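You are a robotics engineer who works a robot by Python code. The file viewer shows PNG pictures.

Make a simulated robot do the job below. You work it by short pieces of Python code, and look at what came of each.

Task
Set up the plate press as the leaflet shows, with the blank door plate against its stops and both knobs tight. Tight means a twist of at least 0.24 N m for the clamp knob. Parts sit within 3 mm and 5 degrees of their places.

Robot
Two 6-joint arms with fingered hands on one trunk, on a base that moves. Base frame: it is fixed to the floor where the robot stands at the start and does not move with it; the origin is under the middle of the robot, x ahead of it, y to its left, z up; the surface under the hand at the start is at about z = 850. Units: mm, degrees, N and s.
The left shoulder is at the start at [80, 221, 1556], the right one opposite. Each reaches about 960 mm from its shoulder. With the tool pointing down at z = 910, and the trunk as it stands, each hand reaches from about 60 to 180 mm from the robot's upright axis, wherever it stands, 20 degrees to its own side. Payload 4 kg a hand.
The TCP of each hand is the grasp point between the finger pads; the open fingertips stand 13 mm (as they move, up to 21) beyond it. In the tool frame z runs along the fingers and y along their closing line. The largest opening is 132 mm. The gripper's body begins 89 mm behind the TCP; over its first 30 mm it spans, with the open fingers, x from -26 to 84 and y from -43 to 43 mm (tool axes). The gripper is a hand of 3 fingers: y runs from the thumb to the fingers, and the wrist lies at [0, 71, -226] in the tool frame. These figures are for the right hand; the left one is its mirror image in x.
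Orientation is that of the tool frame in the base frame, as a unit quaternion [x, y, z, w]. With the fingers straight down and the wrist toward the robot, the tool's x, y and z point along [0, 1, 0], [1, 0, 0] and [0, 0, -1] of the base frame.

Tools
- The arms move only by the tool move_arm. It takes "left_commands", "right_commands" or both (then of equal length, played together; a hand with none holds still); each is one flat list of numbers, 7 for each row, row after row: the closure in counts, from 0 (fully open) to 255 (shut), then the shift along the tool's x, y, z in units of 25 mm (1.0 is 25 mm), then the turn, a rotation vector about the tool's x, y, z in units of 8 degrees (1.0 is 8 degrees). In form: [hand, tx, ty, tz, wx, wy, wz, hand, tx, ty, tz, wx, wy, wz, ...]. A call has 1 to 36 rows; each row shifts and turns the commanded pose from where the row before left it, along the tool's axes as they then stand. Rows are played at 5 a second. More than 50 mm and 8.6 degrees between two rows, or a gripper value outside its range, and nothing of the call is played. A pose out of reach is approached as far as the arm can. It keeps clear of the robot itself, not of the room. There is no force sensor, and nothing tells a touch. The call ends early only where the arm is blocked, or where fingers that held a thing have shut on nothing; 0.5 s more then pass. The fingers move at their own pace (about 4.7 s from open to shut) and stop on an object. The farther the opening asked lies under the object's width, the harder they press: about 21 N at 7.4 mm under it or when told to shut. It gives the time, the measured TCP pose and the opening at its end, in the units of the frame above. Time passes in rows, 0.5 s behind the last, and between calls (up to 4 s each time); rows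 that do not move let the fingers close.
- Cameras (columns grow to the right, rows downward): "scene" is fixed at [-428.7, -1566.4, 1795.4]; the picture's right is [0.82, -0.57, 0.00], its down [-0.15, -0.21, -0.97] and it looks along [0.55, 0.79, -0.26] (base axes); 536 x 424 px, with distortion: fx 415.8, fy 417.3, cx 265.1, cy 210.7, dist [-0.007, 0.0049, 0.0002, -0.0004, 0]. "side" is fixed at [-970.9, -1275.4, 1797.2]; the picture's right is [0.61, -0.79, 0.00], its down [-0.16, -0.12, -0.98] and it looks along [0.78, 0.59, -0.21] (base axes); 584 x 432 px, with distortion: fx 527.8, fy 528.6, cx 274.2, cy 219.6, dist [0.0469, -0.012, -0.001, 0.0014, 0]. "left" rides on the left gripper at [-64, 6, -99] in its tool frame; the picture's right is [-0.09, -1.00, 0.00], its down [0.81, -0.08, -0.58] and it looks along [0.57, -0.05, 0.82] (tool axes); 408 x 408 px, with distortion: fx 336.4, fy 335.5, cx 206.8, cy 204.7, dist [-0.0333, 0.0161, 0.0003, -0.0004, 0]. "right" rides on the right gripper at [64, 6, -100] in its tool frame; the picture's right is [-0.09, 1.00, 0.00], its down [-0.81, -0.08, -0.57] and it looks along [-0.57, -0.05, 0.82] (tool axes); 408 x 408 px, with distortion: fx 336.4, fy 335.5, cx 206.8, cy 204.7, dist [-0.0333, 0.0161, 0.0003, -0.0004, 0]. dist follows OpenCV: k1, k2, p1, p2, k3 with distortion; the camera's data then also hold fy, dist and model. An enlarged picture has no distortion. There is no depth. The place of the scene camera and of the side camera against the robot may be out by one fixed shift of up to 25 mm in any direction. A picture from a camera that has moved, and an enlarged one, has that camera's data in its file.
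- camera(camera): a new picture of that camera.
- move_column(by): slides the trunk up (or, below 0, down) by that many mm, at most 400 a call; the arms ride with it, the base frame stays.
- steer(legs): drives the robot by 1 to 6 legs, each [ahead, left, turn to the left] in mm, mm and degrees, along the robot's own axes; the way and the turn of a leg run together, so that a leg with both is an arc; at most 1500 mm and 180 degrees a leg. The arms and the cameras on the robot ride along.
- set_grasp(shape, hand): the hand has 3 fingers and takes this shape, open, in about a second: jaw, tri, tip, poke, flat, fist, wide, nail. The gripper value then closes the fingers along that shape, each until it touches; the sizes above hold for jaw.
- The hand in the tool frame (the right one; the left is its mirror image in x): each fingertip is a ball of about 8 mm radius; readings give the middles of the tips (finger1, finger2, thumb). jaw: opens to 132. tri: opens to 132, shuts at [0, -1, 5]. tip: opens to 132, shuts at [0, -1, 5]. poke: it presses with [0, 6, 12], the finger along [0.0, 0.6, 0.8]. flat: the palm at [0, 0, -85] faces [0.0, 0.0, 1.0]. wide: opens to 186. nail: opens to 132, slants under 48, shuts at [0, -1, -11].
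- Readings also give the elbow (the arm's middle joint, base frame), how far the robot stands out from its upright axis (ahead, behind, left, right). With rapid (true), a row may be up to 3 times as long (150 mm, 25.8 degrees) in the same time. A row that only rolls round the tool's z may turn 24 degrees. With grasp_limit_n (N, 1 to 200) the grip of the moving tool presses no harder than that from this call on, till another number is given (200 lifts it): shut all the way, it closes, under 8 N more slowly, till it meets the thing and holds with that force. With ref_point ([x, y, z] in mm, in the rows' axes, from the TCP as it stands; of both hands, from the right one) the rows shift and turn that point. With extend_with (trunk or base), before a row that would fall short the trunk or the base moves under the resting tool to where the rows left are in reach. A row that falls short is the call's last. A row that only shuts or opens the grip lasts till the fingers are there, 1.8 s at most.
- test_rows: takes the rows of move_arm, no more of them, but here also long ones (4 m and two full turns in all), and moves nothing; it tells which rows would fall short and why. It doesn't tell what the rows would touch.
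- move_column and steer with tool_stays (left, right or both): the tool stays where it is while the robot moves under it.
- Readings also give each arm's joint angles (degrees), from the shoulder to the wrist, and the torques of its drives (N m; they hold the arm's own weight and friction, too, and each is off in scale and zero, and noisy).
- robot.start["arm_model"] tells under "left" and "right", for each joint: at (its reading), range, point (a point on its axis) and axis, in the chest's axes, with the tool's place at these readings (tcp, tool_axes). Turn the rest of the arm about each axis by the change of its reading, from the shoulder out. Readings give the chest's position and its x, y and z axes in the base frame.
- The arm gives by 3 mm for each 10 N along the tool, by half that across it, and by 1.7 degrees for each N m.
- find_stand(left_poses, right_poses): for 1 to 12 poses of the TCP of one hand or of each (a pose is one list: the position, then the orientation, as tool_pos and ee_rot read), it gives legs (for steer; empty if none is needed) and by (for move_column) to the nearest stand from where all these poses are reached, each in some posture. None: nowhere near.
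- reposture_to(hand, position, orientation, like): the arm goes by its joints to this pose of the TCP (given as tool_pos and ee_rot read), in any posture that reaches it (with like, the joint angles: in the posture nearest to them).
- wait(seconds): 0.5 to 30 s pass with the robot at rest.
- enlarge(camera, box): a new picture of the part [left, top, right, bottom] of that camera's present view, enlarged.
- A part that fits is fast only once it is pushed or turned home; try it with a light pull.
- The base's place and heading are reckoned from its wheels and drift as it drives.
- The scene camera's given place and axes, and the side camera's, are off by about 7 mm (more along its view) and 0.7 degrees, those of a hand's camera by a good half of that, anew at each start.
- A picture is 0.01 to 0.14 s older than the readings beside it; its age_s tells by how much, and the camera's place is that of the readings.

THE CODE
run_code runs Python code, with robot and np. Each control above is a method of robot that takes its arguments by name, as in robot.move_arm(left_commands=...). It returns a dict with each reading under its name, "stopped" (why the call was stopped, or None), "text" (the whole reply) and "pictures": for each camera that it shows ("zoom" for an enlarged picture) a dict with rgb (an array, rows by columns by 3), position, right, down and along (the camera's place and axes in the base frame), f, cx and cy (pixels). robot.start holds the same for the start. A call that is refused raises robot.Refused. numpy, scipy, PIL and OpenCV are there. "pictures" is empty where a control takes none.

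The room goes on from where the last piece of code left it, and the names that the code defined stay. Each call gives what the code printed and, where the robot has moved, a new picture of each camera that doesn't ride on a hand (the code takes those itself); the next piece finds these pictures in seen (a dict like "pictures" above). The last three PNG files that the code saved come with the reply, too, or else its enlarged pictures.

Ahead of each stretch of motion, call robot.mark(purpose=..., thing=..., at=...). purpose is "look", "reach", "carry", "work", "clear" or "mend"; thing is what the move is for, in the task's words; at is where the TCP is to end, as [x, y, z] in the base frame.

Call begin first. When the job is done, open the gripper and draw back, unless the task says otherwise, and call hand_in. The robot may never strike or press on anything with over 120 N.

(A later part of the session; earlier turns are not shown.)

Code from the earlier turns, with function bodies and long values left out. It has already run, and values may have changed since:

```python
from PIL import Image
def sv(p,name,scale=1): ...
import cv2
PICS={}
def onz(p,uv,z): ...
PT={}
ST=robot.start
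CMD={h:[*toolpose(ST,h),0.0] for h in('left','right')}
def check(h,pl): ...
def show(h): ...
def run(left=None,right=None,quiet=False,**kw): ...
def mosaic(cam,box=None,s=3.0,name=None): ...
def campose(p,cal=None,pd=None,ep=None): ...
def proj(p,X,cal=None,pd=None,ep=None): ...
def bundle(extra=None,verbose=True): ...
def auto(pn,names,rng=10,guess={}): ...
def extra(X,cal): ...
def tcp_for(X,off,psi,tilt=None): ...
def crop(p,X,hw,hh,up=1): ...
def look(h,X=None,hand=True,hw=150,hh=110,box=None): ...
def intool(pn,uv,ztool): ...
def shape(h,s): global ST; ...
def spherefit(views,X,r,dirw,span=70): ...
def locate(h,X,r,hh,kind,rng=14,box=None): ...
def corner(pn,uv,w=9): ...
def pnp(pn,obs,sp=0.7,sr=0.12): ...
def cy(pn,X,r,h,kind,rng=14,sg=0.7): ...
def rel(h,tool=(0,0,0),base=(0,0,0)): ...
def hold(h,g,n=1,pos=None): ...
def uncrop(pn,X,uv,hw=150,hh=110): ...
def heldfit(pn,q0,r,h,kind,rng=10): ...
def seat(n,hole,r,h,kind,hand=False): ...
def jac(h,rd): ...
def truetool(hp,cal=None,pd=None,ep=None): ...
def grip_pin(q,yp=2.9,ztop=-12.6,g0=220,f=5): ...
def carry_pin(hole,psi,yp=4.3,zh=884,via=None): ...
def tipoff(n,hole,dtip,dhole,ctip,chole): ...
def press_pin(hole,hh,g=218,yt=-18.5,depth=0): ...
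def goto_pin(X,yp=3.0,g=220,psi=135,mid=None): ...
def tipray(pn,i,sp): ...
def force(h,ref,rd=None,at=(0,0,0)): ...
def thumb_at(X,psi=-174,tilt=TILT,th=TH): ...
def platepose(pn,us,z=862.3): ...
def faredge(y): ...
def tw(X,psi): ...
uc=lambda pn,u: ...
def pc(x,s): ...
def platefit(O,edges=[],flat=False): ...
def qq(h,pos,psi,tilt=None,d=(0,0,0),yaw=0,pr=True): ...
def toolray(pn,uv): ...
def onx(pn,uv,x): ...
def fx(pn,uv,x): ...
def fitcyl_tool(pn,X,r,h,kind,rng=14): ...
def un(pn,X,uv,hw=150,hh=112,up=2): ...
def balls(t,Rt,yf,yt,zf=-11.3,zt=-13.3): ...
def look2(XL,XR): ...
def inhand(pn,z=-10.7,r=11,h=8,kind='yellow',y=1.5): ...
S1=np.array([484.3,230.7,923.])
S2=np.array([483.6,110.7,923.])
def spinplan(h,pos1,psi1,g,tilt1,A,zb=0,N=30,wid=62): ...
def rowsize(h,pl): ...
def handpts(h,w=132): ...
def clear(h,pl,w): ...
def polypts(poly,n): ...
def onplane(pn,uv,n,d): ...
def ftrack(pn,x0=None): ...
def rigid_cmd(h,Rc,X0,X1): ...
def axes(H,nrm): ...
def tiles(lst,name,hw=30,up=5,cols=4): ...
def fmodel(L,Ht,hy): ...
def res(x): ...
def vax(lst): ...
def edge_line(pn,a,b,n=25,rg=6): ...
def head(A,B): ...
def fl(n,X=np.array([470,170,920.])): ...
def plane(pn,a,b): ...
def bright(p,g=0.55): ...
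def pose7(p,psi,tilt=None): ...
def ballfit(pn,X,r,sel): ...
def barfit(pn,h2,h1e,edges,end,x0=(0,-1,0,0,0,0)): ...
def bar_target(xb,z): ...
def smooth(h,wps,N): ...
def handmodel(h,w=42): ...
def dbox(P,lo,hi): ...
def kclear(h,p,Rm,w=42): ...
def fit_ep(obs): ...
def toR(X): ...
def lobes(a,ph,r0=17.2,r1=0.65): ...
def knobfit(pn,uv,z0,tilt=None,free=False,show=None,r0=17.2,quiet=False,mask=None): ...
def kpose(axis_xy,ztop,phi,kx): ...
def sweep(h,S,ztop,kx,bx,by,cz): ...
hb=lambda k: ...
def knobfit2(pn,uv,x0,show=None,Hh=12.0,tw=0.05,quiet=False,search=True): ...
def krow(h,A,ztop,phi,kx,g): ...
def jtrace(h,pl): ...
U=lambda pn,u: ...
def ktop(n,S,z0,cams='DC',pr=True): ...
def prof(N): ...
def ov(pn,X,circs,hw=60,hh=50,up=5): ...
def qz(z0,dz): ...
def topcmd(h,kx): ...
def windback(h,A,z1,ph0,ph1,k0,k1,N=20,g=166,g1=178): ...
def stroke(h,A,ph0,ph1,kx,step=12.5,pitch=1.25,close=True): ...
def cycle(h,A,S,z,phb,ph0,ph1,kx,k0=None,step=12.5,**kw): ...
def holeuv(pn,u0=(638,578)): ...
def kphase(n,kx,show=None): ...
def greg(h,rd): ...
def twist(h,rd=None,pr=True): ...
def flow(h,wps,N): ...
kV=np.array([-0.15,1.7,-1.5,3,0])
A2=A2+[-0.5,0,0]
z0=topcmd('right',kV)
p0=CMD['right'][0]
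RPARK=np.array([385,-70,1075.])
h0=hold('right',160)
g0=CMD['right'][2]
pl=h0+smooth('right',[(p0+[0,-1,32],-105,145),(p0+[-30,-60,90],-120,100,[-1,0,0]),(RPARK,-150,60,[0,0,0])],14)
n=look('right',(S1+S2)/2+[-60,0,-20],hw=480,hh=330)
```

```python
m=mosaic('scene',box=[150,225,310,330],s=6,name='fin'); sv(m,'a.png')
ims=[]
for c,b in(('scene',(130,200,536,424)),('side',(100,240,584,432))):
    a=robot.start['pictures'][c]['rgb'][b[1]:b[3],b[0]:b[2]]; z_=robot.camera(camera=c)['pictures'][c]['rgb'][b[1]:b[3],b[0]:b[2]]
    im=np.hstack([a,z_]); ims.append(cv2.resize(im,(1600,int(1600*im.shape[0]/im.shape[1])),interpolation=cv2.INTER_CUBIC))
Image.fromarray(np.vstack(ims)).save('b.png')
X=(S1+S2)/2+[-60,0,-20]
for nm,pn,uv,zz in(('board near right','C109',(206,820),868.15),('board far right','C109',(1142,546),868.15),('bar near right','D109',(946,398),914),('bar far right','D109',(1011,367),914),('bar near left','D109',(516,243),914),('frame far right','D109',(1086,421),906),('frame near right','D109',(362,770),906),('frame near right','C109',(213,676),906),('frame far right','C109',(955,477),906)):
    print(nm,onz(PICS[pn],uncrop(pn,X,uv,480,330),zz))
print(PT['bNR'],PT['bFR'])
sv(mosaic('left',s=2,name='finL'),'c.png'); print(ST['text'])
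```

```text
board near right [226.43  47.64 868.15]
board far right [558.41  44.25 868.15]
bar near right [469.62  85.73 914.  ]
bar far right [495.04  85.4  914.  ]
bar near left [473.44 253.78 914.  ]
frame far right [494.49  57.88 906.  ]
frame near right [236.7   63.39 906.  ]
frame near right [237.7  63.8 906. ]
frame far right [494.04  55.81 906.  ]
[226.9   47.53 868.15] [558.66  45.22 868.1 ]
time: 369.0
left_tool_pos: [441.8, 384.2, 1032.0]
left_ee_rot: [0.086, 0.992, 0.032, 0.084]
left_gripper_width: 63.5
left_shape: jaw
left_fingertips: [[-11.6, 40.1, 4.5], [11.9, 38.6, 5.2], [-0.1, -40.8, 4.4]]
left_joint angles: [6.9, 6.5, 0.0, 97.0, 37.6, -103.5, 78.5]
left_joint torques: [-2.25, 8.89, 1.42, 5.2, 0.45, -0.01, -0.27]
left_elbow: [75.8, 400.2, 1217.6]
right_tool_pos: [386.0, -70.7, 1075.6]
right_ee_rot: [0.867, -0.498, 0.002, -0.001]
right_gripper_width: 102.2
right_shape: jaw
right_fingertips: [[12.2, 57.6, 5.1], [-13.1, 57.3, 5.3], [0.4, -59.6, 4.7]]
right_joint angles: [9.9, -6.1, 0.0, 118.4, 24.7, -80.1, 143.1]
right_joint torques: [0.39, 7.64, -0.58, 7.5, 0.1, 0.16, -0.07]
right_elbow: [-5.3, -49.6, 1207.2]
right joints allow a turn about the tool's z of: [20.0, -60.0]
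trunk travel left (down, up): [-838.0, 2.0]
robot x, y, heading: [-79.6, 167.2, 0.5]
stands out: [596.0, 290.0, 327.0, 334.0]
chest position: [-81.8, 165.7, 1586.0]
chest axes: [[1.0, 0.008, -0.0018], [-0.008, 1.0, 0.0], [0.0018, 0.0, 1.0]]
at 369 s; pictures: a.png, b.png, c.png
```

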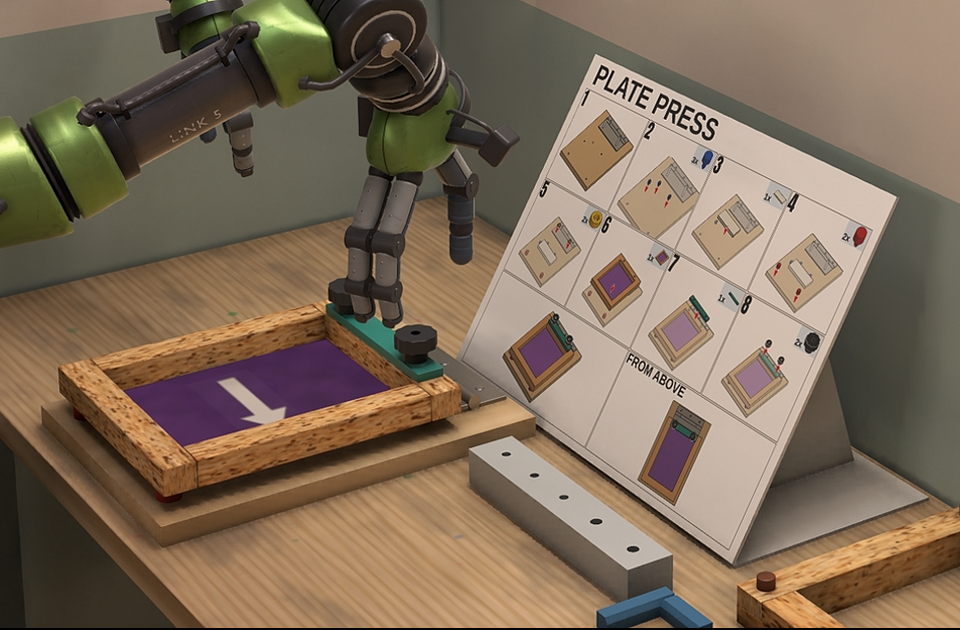

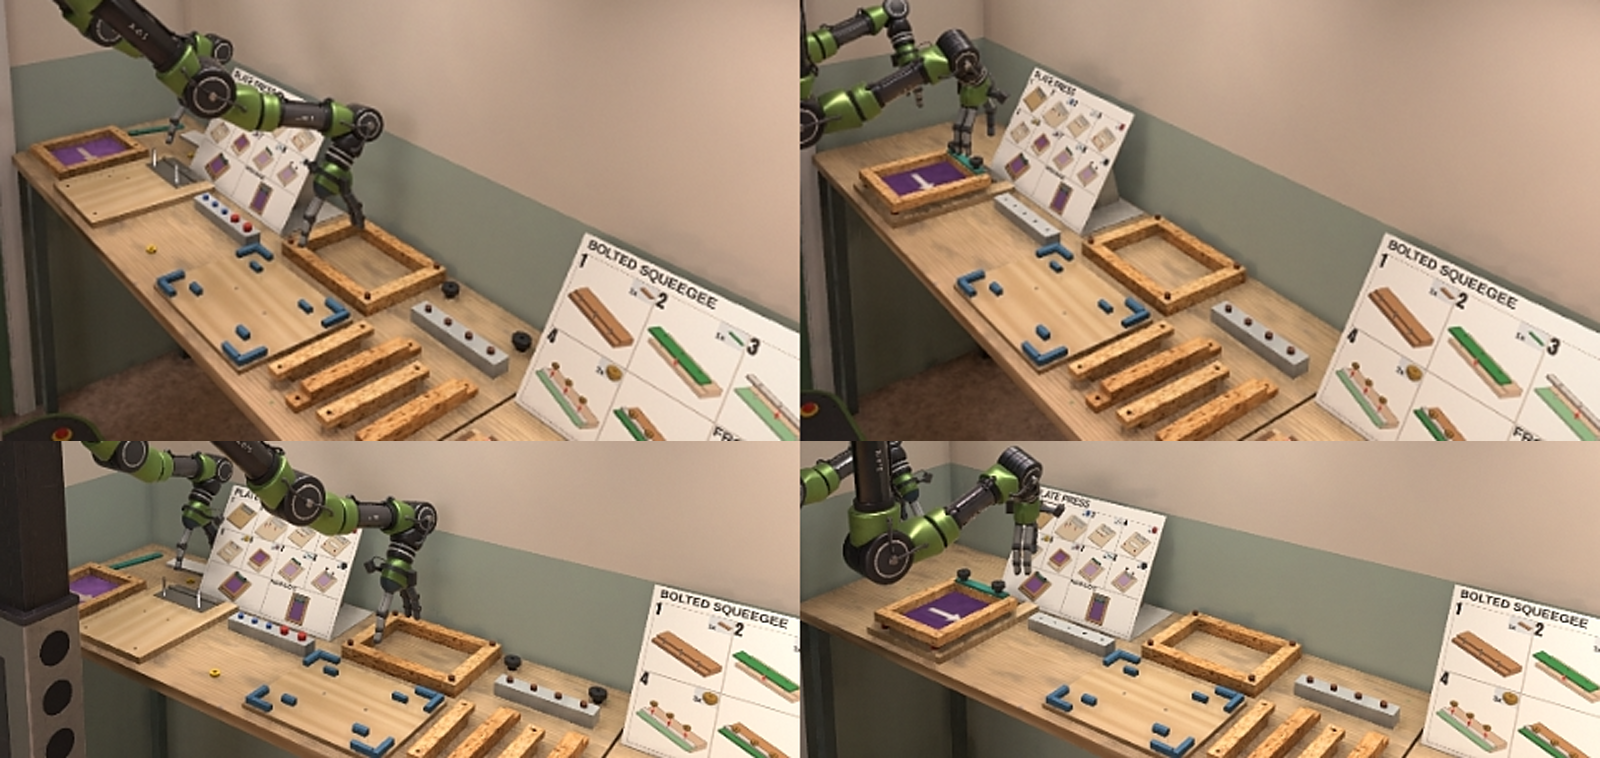

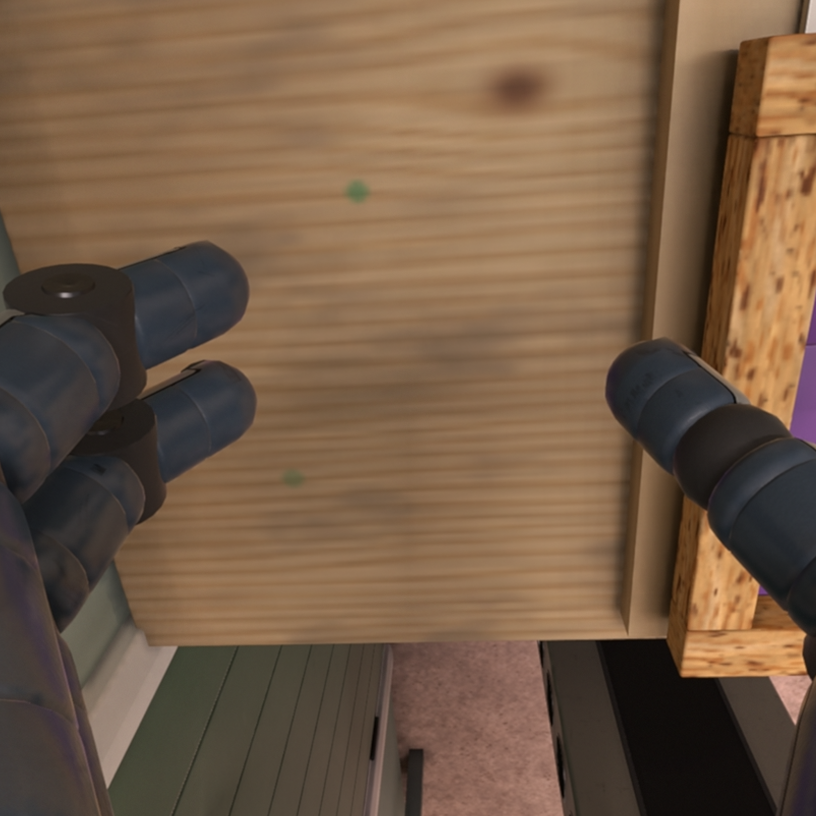

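```python
def off(P,a,b):
    d=(b-a)[:2]; d/=np.linalg.norm(d); return float(np.round(d[0]*(P-a)[1]-d[1]*(P-a)[0],2))
p=PICS['H109']
a,b=onz(p,(876,671),868.15),onz(p,(0,329),868.15); print('board right edge',a,b)
for nm,uv,zz in(('frame near right top',(849,761),906),('frame far right top',(105,485),906),('frame near right bottom',(839,717),882),('frame far right bottom',(140,450),882),('frame near left top',(599,1070),906)):
    P=onz(p,uv,zz); print(nm,P,off(P,a,b))
p=PICS['finL']
a,b=onz(p,(628,632),868.15),onz(p,(680,0),868.15); print('board left edge',a,b)
for nm,uv,zz in(('frame near left top',(681,677),906),('frame far left top',(769,36),906)):
    P=onz(p,uv,zz); print(nm,P,off(P,a,b))
p=PICS['H105']; K=onz(p,(644.9,584.2),938.95); print('knob',K)
for uv in((514,309),(709,277)): print('bar corner rel. stud',onz(p,uv,914)-K)
```

```text
board right edge [226.29  46.84 868.15] [544.8   44.49 868.15]
frame near right top [235.88  63.56 906.  ] 16.79
frame far right top [495.45  59.71 906.  ] 14.85
frame near right bottom [235.45  63.31 882.  ] 16.53
frame far right bottom [494.65  59.46 882.  ] 14.6
frame near left top [238.78 281.89 906.  ] 235.14
board left edge [231.46 296.98 868.15] [514.81 294.14 868.15]
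frame near left top [239.83 282.07 906.  ] -14.82
frame far left top [500.28 278.34 906.  ] -15.95
knob [483.34 110.17 938.95]
bar corner rel. stud [ 10.9  -25.19 -24.95]
bar corner rel. stud [-12.56 -25.39 -24.95]
at 369 s; pictures: none, as the robot has not moved
```

Request:
hand_in()

```text
Handed in.
```

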